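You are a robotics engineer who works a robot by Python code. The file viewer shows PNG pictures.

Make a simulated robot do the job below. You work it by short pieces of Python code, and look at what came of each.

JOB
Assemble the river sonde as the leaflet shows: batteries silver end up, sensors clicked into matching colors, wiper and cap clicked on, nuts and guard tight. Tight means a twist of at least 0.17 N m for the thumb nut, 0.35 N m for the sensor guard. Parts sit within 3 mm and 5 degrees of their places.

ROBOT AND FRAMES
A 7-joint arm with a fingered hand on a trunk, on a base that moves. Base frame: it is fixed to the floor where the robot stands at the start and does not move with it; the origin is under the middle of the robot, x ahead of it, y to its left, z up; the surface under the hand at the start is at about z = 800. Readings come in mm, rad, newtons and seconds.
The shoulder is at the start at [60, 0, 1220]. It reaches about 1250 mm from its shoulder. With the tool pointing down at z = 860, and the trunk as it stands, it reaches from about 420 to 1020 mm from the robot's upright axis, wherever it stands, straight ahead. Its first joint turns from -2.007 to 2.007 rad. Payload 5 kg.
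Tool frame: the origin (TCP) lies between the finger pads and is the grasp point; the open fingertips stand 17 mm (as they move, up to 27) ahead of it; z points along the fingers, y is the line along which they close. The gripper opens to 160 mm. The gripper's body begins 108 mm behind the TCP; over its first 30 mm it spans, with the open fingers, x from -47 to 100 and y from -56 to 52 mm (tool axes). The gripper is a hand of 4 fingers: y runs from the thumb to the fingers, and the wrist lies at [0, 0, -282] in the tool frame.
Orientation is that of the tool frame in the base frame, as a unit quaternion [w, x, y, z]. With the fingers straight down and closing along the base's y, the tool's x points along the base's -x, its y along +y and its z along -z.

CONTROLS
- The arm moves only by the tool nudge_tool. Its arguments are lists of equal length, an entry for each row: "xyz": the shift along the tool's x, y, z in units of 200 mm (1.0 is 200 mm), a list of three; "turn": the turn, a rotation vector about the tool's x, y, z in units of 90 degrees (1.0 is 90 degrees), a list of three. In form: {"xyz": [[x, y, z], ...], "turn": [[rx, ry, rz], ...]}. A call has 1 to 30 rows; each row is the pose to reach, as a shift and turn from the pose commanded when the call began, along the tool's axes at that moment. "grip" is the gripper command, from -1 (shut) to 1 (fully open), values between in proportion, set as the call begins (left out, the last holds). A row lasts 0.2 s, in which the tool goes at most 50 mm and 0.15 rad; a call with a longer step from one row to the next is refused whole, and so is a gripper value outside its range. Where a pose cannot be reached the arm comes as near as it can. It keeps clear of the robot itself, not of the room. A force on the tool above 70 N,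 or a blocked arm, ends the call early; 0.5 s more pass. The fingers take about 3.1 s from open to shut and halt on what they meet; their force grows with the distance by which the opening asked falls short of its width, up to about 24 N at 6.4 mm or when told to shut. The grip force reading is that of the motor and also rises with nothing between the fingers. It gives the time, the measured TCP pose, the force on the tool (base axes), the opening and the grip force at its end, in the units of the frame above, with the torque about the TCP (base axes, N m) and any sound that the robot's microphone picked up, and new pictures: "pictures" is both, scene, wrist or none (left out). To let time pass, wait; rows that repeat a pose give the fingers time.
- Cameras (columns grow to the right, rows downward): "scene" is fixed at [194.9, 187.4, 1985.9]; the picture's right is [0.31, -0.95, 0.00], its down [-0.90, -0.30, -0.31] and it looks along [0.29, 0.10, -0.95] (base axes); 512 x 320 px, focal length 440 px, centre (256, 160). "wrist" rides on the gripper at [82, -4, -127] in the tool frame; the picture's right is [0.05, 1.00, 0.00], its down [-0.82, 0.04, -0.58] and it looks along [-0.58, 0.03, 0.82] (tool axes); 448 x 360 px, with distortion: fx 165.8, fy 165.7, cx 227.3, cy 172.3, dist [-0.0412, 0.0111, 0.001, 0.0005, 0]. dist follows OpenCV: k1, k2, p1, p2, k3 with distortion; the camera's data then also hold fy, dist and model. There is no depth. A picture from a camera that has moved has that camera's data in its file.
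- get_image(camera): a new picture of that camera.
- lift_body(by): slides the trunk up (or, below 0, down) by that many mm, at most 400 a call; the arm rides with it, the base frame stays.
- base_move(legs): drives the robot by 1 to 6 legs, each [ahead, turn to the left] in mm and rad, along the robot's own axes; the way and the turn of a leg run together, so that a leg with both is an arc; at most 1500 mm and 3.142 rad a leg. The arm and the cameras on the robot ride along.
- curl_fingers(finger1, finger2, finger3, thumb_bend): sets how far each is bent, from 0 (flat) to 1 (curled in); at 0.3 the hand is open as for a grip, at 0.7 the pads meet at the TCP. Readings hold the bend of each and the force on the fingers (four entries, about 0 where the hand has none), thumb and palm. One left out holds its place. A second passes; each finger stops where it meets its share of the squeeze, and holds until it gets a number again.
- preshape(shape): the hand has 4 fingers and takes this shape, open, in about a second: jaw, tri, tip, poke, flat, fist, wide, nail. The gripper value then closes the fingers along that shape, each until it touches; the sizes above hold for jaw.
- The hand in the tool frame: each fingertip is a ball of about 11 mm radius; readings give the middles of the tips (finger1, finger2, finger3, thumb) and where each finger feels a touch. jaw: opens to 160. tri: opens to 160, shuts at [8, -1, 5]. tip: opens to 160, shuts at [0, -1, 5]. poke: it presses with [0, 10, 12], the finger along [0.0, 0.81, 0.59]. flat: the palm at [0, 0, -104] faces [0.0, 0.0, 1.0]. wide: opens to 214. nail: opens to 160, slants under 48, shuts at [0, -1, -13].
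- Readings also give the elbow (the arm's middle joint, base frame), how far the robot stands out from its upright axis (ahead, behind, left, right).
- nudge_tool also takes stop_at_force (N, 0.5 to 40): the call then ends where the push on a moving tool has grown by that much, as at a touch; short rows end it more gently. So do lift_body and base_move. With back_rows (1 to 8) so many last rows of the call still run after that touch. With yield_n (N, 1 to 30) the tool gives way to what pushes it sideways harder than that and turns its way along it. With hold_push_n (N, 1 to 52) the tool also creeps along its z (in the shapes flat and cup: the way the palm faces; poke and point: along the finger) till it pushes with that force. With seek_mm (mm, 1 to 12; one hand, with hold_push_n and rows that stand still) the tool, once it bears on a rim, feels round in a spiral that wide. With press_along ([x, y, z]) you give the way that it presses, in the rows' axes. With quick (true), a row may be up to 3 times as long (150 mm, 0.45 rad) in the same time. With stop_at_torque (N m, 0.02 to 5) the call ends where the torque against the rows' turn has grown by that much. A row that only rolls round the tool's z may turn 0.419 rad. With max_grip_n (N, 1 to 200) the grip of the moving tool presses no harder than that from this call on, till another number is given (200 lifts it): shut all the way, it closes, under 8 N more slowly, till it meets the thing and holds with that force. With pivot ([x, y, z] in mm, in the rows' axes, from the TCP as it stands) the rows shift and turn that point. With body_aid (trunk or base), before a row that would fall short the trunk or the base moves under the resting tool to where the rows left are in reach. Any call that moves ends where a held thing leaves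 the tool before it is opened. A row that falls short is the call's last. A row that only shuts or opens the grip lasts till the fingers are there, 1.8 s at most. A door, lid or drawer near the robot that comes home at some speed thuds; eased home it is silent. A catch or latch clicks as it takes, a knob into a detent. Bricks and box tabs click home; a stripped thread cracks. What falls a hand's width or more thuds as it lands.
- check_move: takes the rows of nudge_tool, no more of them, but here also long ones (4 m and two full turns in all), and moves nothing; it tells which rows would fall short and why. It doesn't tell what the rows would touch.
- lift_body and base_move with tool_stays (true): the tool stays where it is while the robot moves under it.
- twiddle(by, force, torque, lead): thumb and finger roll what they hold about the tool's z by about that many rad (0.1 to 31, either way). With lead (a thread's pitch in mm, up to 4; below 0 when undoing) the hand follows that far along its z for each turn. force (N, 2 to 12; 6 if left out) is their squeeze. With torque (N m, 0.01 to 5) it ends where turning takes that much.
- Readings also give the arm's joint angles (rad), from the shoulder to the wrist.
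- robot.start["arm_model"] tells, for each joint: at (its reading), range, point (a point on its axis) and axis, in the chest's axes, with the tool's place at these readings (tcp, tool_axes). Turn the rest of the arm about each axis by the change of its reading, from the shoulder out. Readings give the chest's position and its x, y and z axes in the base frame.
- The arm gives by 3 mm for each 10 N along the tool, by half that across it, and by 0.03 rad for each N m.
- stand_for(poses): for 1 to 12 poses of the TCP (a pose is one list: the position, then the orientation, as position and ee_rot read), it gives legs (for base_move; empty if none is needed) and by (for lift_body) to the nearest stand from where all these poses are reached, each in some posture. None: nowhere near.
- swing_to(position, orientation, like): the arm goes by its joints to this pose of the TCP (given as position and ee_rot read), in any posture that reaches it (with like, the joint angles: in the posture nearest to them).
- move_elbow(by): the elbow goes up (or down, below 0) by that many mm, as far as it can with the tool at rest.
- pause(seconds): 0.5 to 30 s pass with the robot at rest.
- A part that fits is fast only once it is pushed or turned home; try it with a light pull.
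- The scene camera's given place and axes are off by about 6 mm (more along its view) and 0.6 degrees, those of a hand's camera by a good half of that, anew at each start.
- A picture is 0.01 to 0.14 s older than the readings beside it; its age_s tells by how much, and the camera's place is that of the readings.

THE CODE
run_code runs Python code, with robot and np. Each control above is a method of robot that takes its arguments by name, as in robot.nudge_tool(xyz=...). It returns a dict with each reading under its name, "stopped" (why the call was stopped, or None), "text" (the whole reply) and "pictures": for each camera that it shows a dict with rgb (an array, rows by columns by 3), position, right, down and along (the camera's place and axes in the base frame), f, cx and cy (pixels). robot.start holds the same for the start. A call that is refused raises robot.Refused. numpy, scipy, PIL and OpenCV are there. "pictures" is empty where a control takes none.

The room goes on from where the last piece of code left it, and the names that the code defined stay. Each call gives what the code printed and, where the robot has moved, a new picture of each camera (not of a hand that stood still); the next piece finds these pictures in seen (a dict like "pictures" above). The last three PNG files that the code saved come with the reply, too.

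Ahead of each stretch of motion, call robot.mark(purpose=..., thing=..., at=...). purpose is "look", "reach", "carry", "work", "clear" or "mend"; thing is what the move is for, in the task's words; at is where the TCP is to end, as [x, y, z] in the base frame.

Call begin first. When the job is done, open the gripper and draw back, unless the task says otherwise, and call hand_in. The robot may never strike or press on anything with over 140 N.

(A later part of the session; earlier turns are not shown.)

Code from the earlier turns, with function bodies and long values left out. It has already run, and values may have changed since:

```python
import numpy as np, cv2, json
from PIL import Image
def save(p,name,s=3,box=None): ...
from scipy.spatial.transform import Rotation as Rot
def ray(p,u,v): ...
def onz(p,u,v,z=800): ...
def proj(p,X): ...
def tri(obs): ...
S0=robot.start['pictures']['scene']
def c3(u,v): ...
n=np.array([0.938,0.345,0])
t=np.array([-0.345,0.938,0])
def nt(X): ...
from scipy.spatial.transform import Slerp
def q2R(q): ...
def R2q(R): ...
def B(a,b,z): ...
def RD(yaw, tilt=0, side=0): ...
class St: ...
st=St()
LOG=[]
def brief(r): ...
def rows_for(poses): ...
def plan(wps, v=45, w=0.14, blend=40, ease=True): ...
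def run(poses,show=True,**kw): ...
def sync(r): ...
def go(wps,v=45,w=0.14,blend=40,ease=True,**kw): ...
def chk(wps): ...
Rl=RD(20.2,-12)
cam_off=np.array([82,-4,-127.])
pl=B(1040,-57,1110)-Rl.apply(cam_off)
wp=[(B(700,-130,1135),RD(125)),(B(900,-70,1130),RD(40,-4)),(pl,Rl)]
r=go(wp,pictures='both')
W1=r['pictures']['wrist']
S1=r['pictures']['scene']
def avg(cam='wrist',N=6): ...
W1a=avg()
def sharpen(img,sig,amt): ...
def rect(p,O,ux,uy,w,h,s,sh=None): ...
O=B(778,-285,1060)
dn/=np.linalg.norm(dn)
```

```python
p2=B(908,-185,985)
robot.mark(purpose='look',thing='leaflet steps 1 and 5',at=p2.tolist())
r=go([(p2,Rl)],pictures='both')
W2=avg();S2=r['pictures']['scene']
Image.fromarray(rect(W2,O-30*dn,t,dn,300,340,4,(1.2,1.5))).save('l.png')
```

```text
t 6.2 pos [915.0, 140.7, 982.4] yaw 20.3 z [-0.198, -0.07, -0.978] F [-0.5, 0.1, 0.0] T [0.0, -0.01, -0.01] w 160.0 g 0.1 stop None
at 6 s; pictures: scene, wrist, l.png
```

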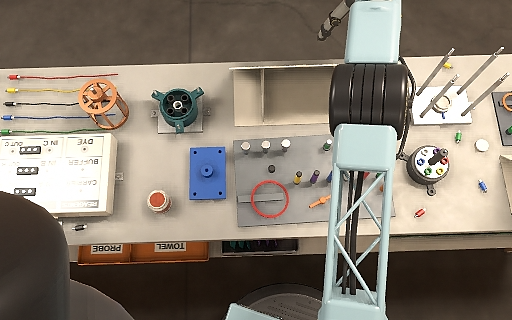

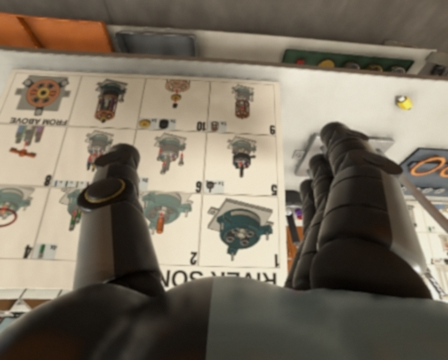

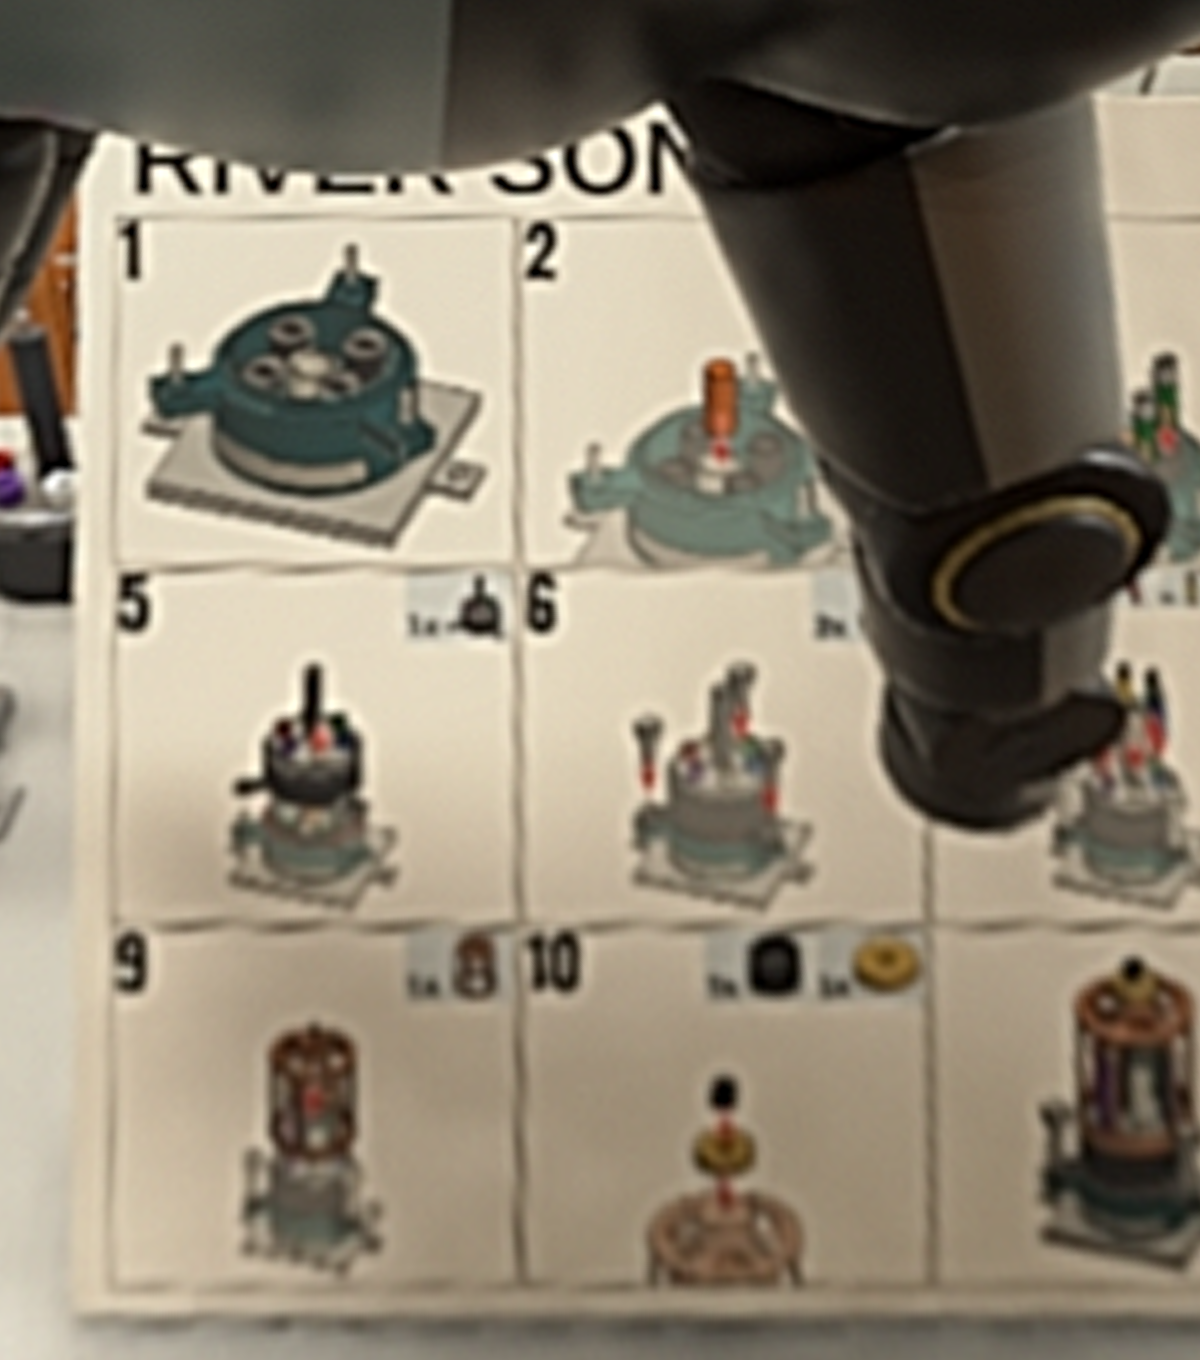

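```python
Image.fromarray(rect(W2,O+90*dn+20*t,t,dn,220,110,7,(1.2,2))).save('l0.png')
p3=B(908,75,985)
robot.mark(purpose='look',thing='leaflet steps 4 and 8',at=p3.tolist())
r=go([(p3,Rl)],pictures='both')
W3=avg();S3=r['pictures']['scene']
Image.fromarray(rect(W3,O-10*dn+200*t,t,dn,260,320,4,(1.2,1.5))).save('l.png')
save(W3,'w.png',3)
```

```text
t 8.1 pos [828.3, 382.8, 985.1] yaw 20.1 z [-0.197, -0.073, -0.978] F [0.2, -1.0, 0.2] T [-0.02, 0.02, 0.0] w 160.0 g 0.0 stop None
at 8 s; pictures: scene, wrist, l0.png, l.png, w.png
```

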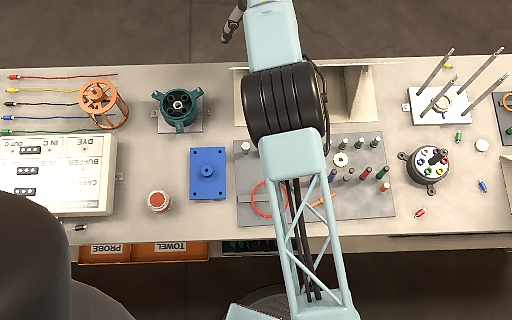

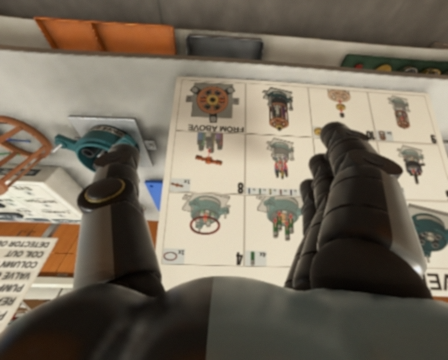

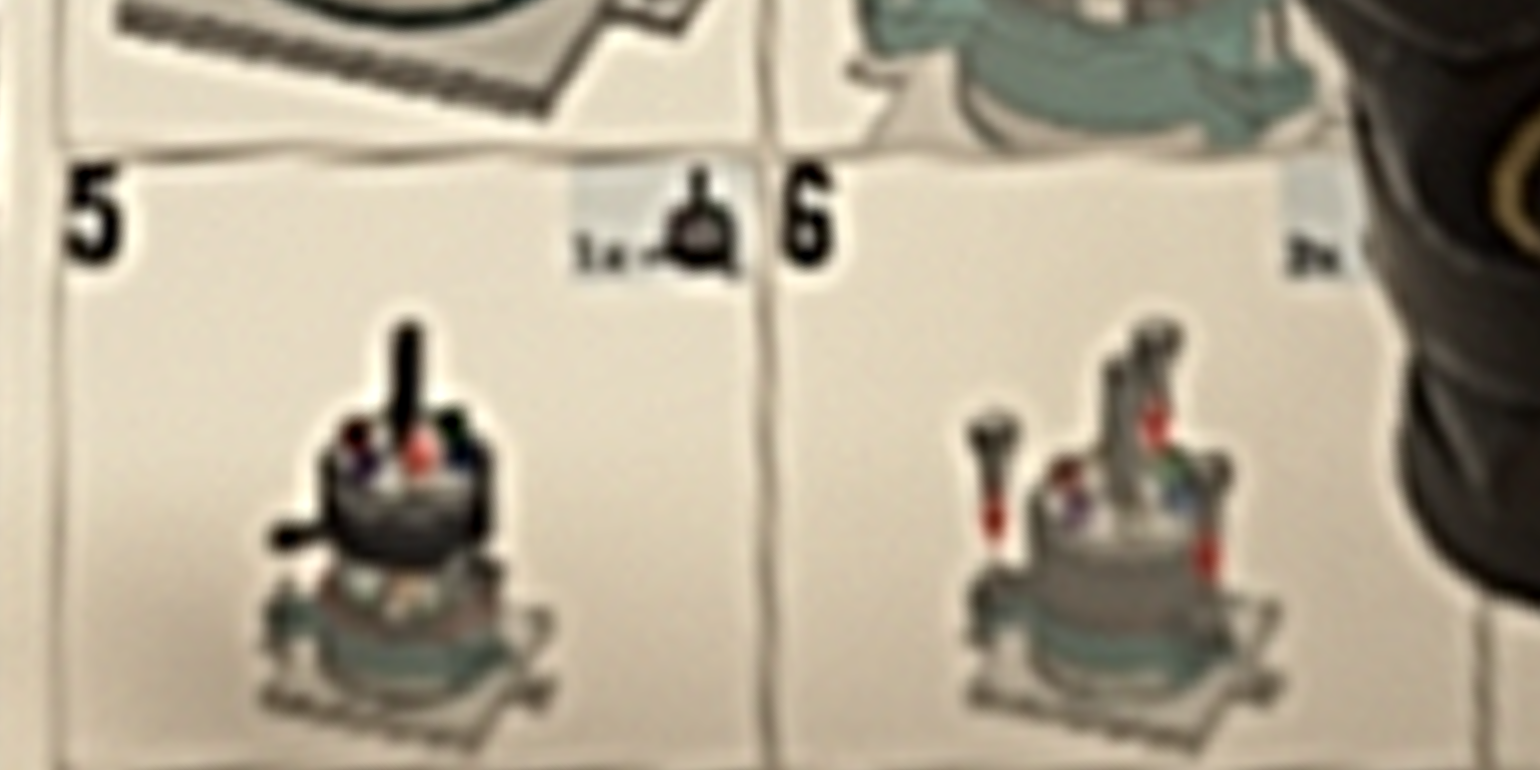

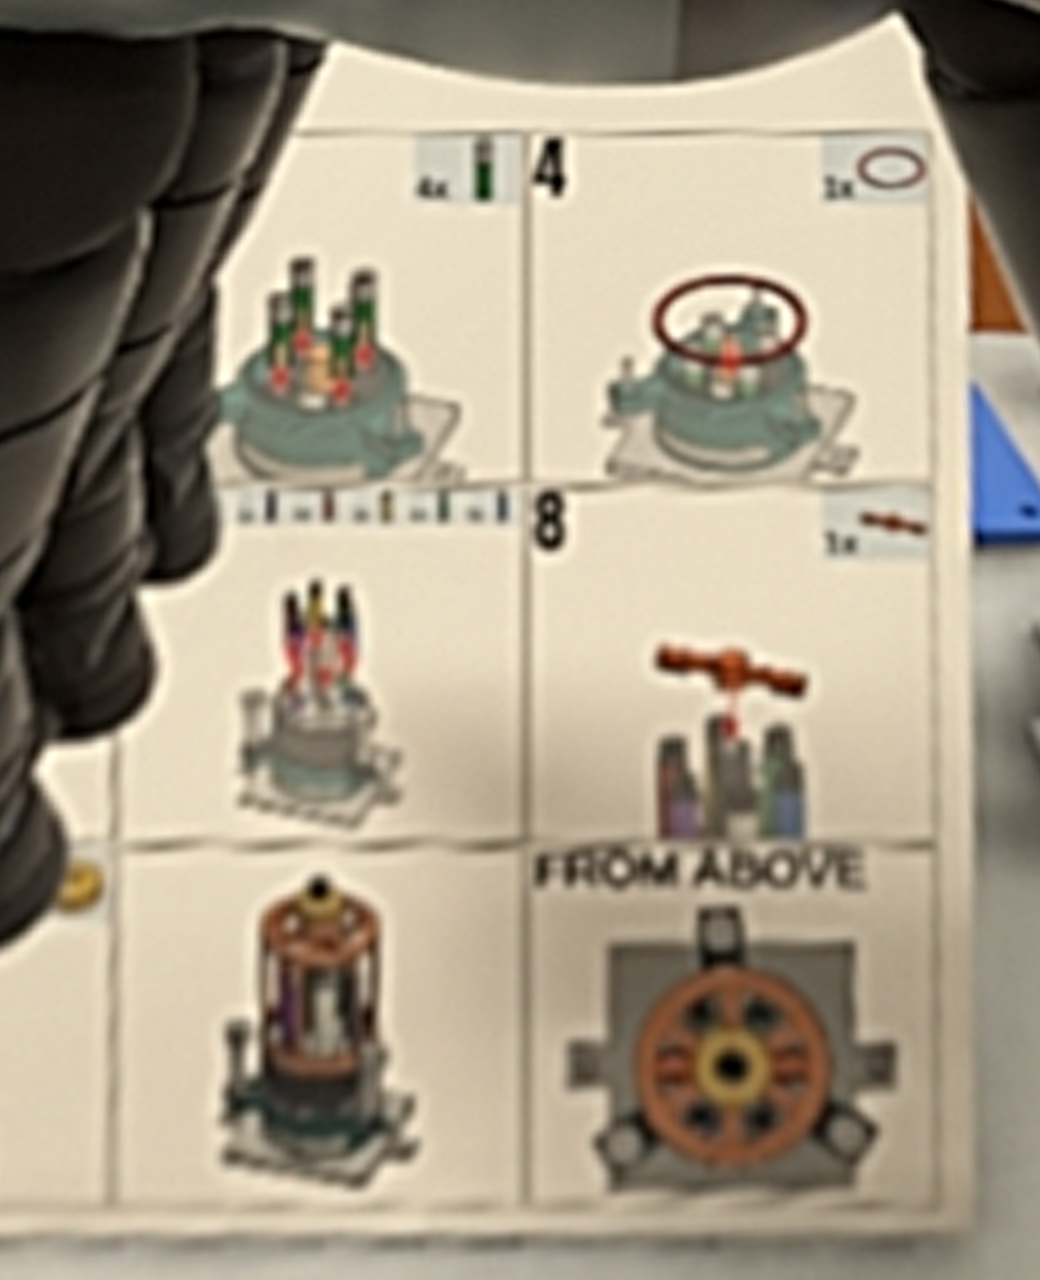

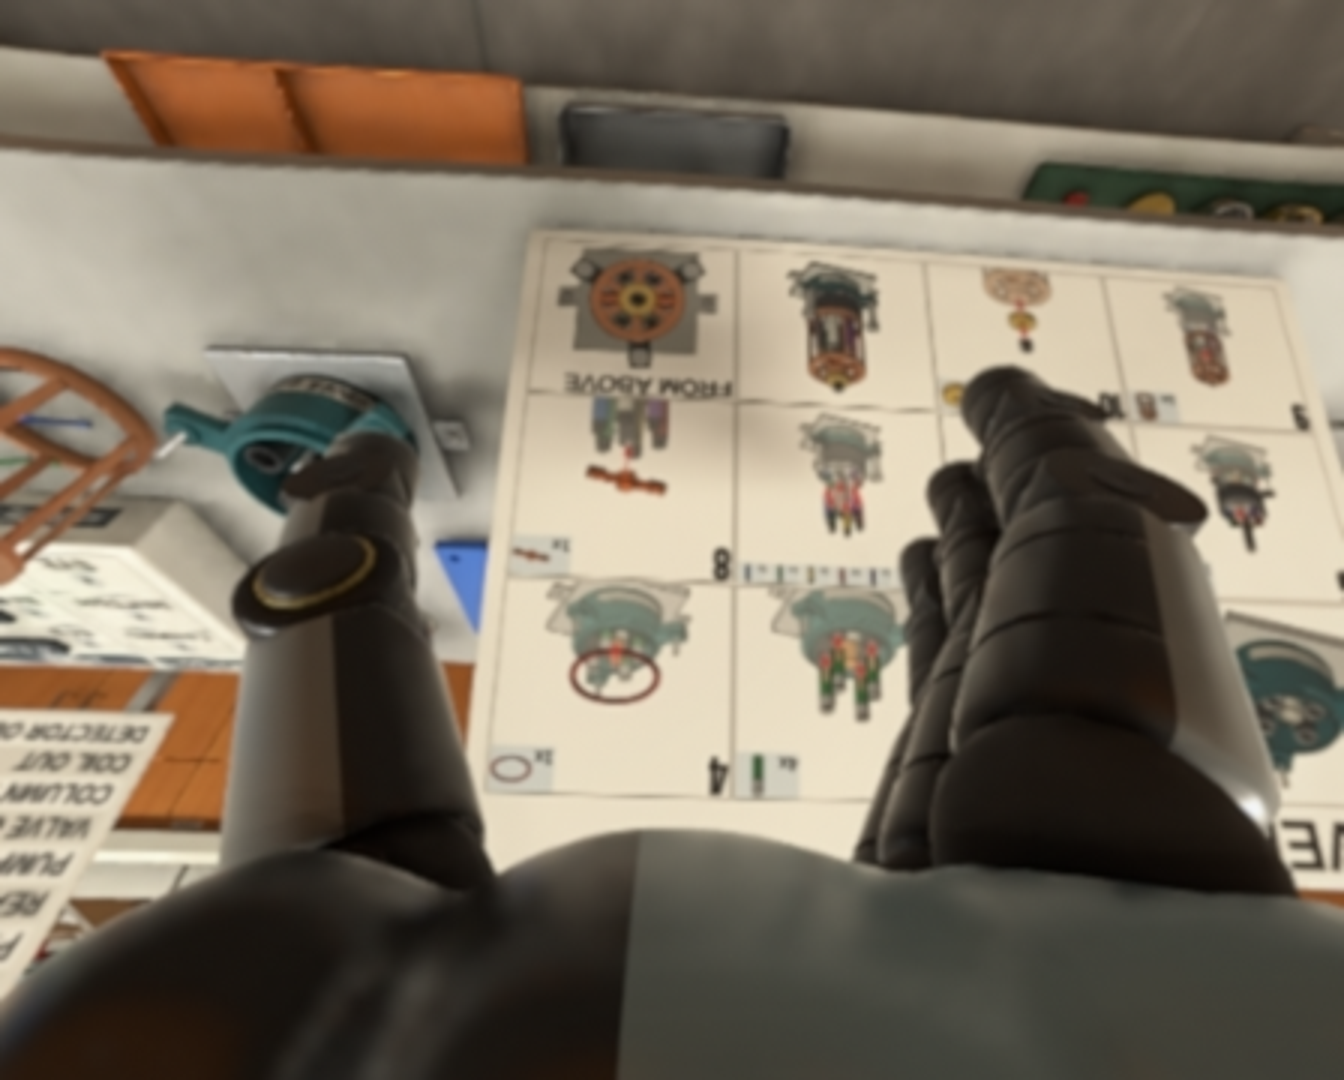

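```python
p4=B(850,300,975)
robot.mark(purpose='reach',thing='orange cartridge (passing the housing)',at=p4.tolist())
r=go([(B(905,240,985),RD(20.2,-6)),(p4,RD(25))],pictures='both')
W4=avg();S4=r['pictures']['scene'];R4=r
save(W4,'w.png',3)
```

```text
t 9.9 pos [696.8, 573.6, 976.0] yaw 25.2 z [0.002, 0.0, -1.0] F [0.0, 0.0, 0.4] T [-0.02, 0.01, 0.02] w 160.0 g 0.1 stop None
at 10 s; pictures: scene, wrist, w.png
```

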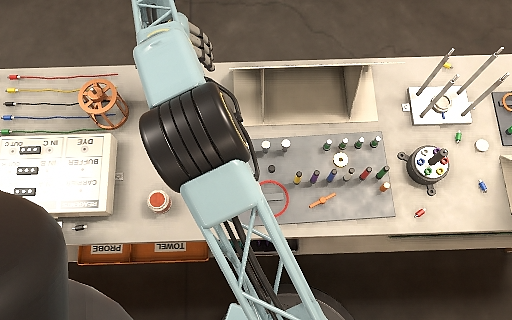

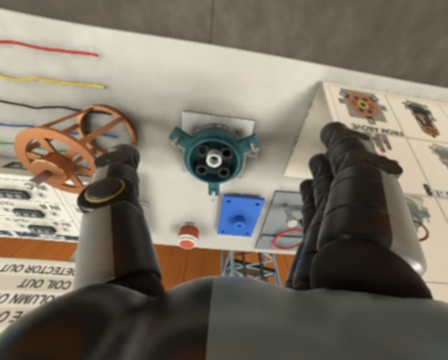

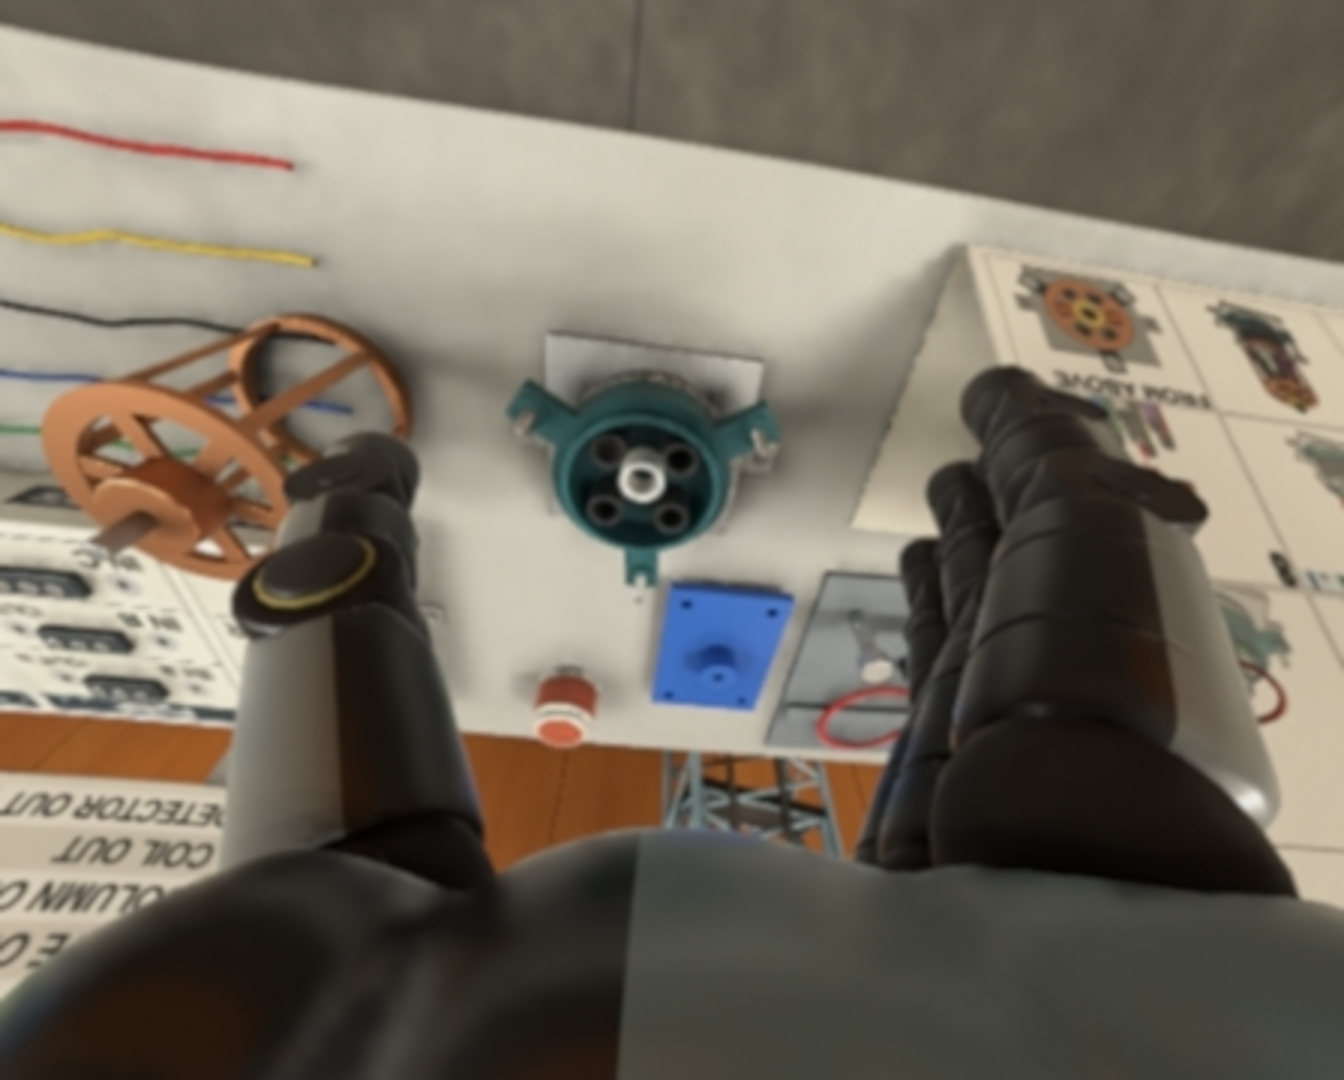

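```python
Sa=avg('scene',6)
for k,(a,b) in {'tube':((533,315),(641,481)),'gstud':((272,270),(100,548)),'blueh1':((585,458),(686,604)),'blueh2':((660,455),(776,612)),'redend':((354,224),(292,165)),'studL':((465,275),(522,428)),'studR':((597,268),(758,445)),'studN':((537,381),(639,598))}.items():
    X,e=tri([(S0,*c3(*a)),(W4,*c3(*b))]);print(k,nt(X),e)
save(sharpen(W4['rgb'],1.2,1.5),'w.png',10,(160,100,275,210))
save(sharpen(W4['rgb'],1.2,1.5),'w2.png',8,(0,95,150,205))
```

```text
tube [783.7 312.4 858.4] [0.6, 0.6]
gstud [785.8 519.1 958.2] [0.9, 0.9]
blueh1 [653.3 267.5 821. ] [0.8, 0.8]
blueh2 [654.1 196.2 821.3] [0.6, 0.6]
redend [912.4 501.3 810.1] [0.2, 0.2]
studL [817.7 373.2 877.5] [0.8, 0.8]
studR [822.5 252.6 872.3] [2.4, 2.4]
studN [709.2 304.9 876.4] [1.5, 1.5]
at 10 s; pictures: w.png, w2.png
```

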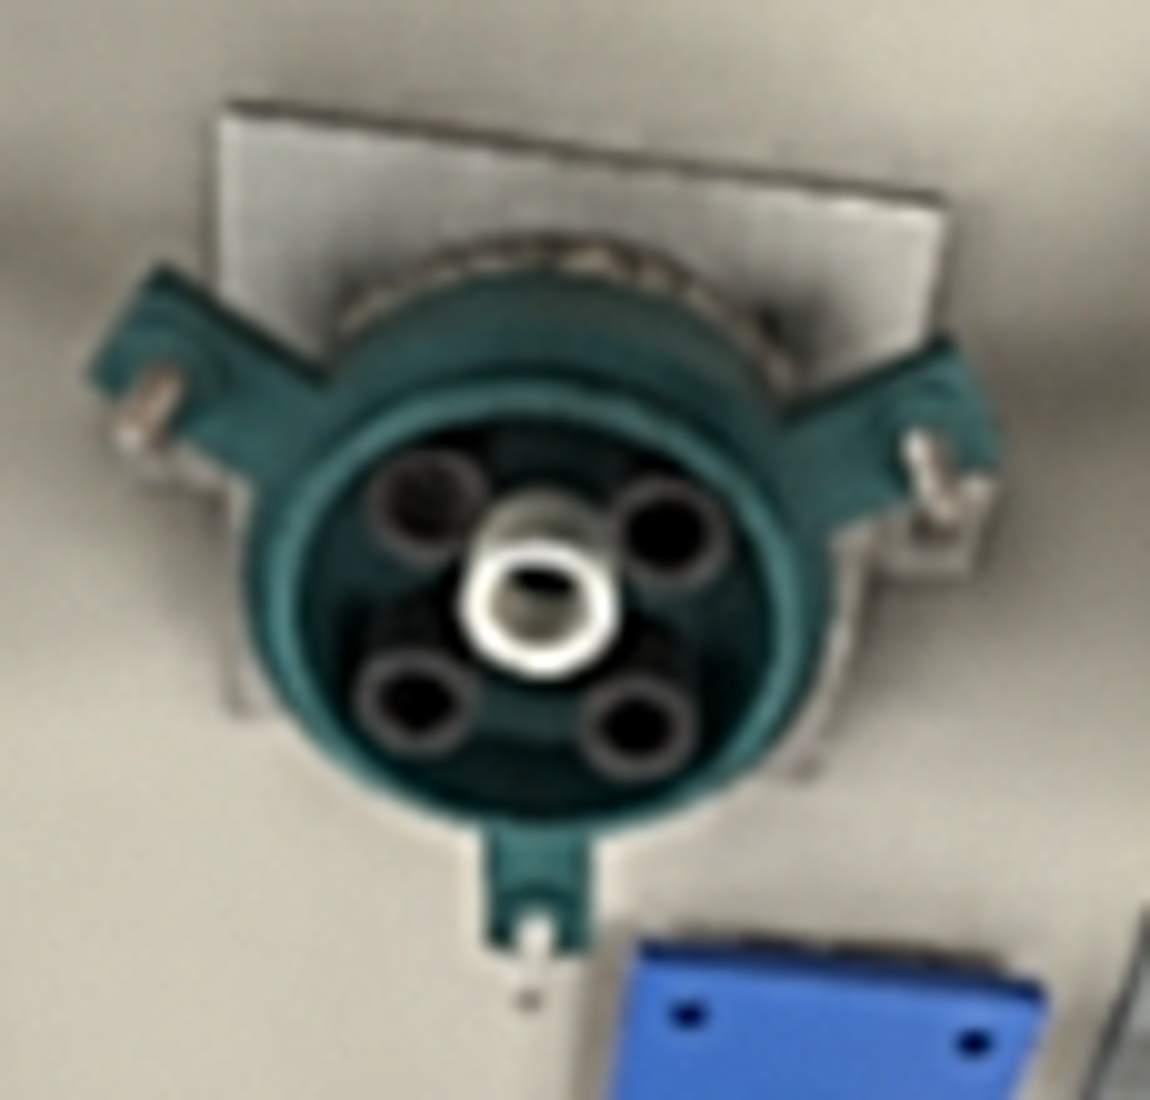

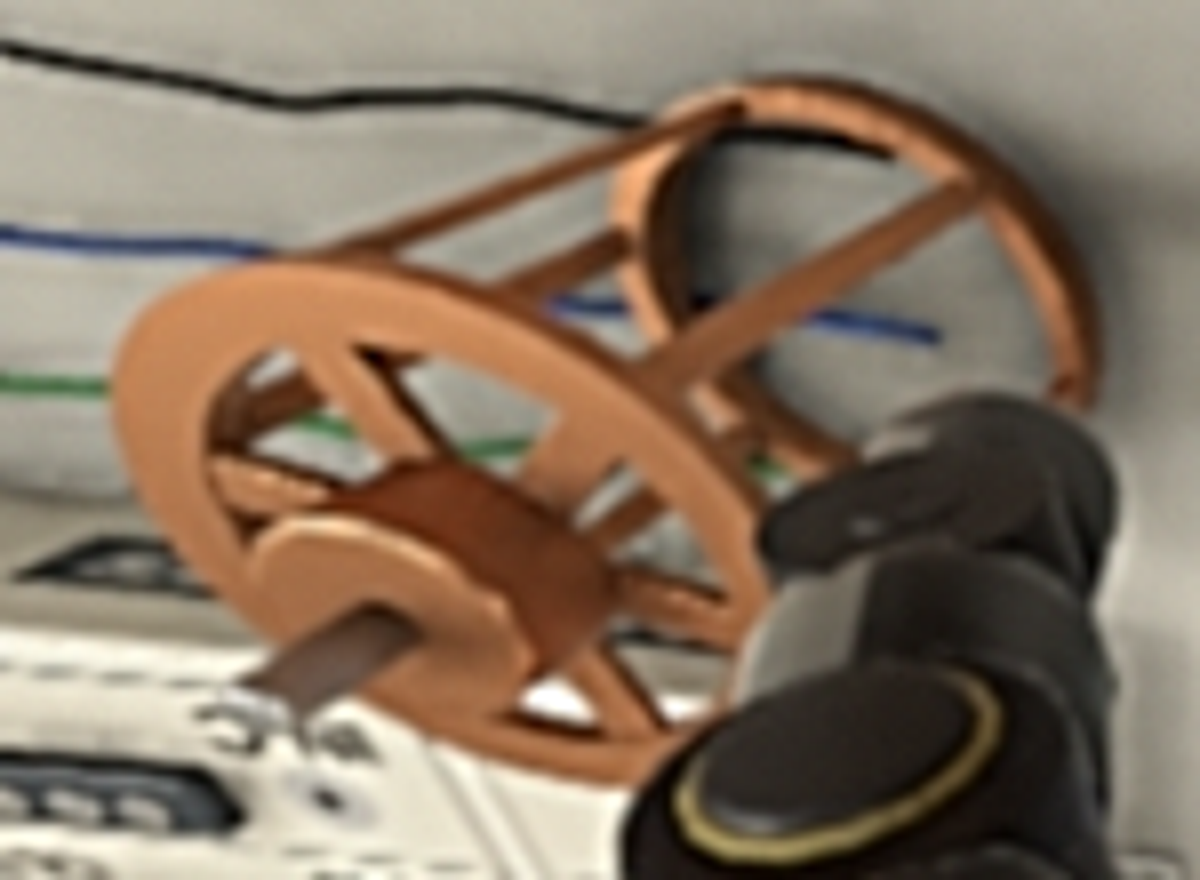

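```python
p5=B(785,315,920);p6=B(745,305,920)
robot.mark(purpose='reach',thing='orange cartridge (passing the housing)',at=p6.tolist())
r=go([(p5,RD(110))],pictures='both');W5=avg();S5=r['pictures']['scene'];R5=r
r=go([(p6,RD(200))],pictures='both');W6=avg();S6=r['pictures']['scene'];R6=r
print(r['joint angles'])
save(W5,'w5.png',3);save(W6,'w6.png',3)
```

```text
t 12.8 pos [630.5, 569.2, 919.3] yaw 110.1 z [0.0, -0.003, -1.0] F [0.5, 0.0, -0.3] T [-0.04, 0.04, 0.03] w 160.0 g 0.1 stop None
t 15.7 pos [595.9, 543.8, 917.4] yaw -160.1 z [0.001, -0.004, -1.0] F [-0.2, 0.1, -0.4] T [-0.01, -0.04, -0.02] w 160.0 g 0.1 stop None
[-0.487, 0.942, 0.48, 1.494, -0.529, 0.84, -0.761]
at 16 s; pictures: scene, wrist, w5.png, w6.png
```

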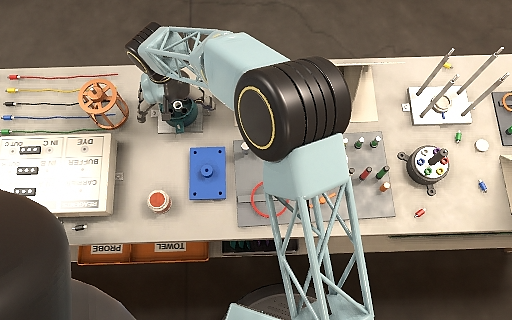

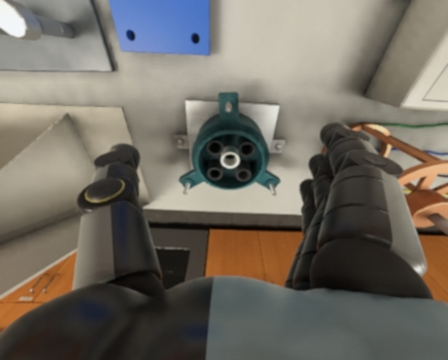

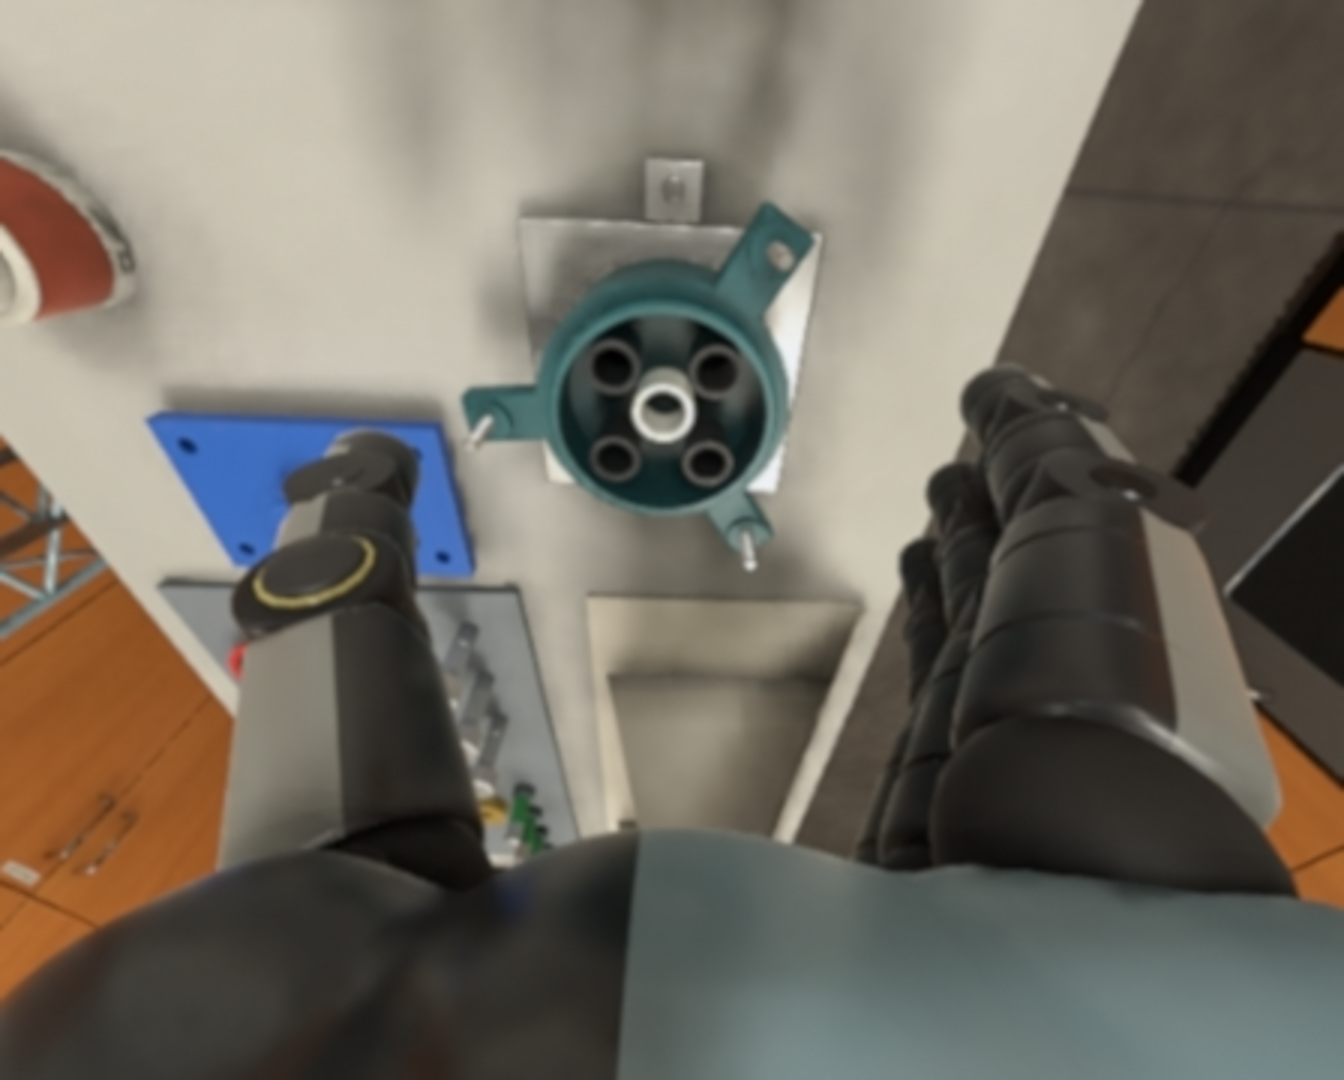

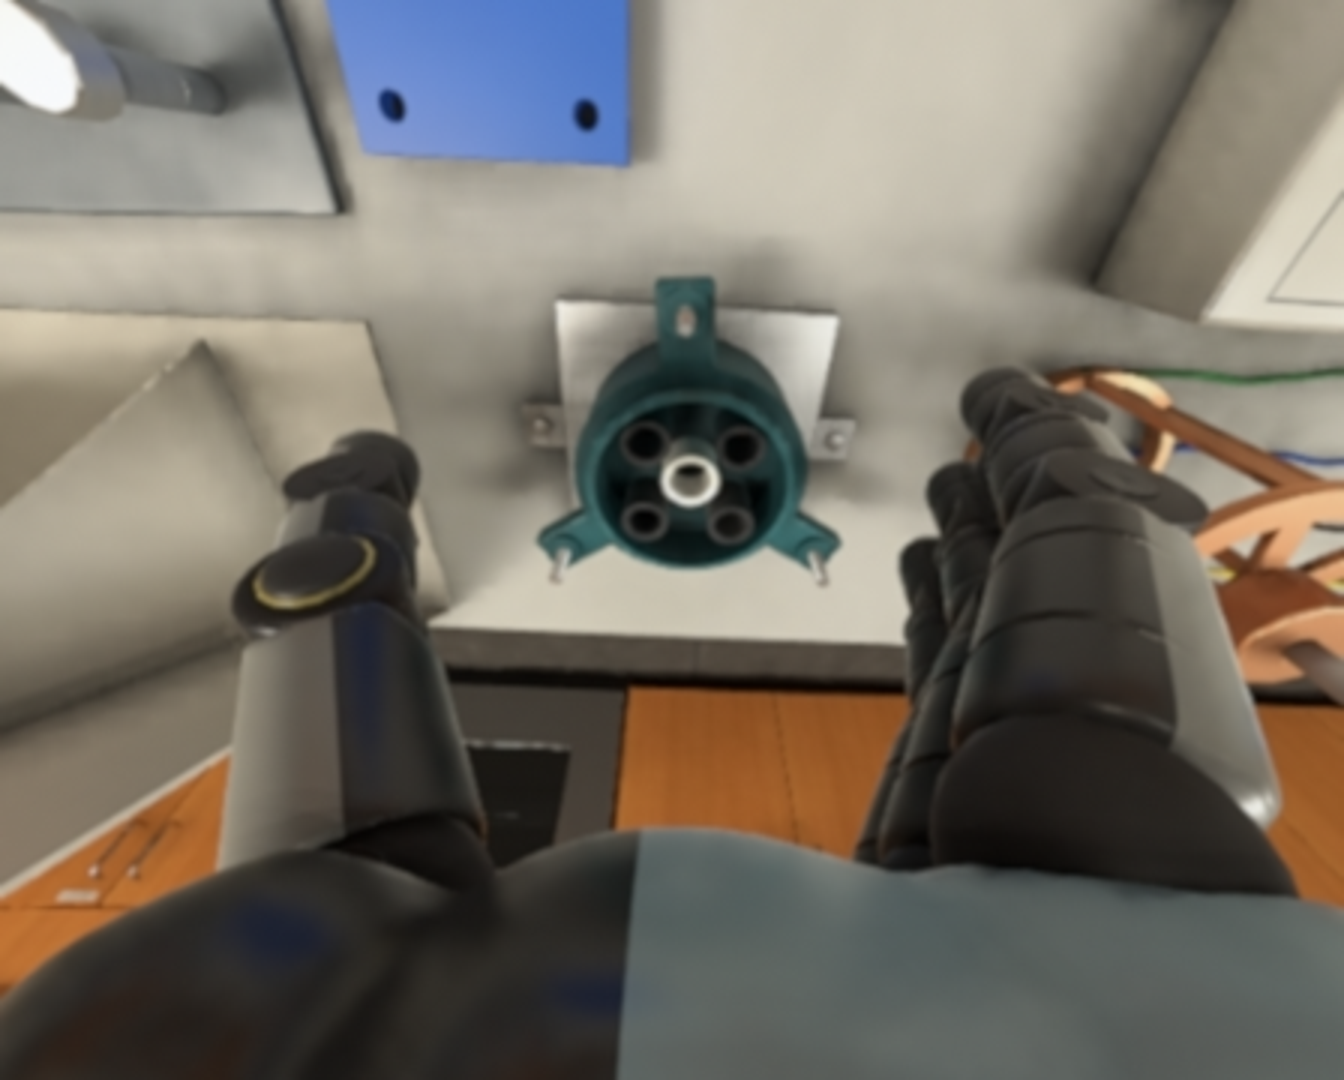

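```python
for i in range(3):
    g=robot.get_image(camera='wrist'); print(g['text'][:600], g['pictures']['wrist']['position'],g['pictures']['wrist']['along'].tolist())
print(R6['pictures']['wrist']['position'],R6['pictures']['wrist']['along'].tolist(),W6['position'])
for r,W in ((R4,W4),(R5,W5),(R6,W6)):
    R=q2R(r['ee_rot']);w=r['pictures']['wrist'];print(R.inv().apply(w['position']-np.array(r['position'])),R.inv().apply(w['along']).round(4).tolist(),R.inv().apply(w['right']).round(4).tolist(),W['position']-w['position'],np.abs(W['rgb'].astype(float)-w['rgb']).mean())
save(sharpen(W5['rgb'],1.2,1.5),'w5.png',10,(145,45,285,200))
save(sharpen(W6['rgb'],1.2,1.5),'w6.png',10,(165,85,295,205))
```

```text
taken [ 519.7  512.5 1046.8] [0.5313, 0.2219, -0.8177]
taken [ 519.7  512.5 1046.8] [0.5313, 0.2219, -0.8177]
taken [ 519.7  512.5 1046.8] [0.5313, 0.2219, -0.8177]
[ 519.7  512.5 1046.8] [0.5313, 0.2219, -0.8177] [ 519.7  512.5 1046.8]
[  81.2   -4.4 -127.7] [-0.5752, 0.0282, 0.8175] [0.0497, 0.9988, 0.0004] [0. 0. 0.] 0.6629071593915344
[  80.4   -5.5 -127.6] [-0.5777, 0.0288, 0.8158] [0.0493, 0.9988, -0.0003] [0. 0. 0.] 1.3052290013227512
[  82.4   -4.  -129.3] [-0.5757, 0.0308, 0.8172] [0.052, 0.9987, -0.001] [0. 0. 0.] 2.783626818783069
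at 16 s; pictures: w5.png, w6.png
```

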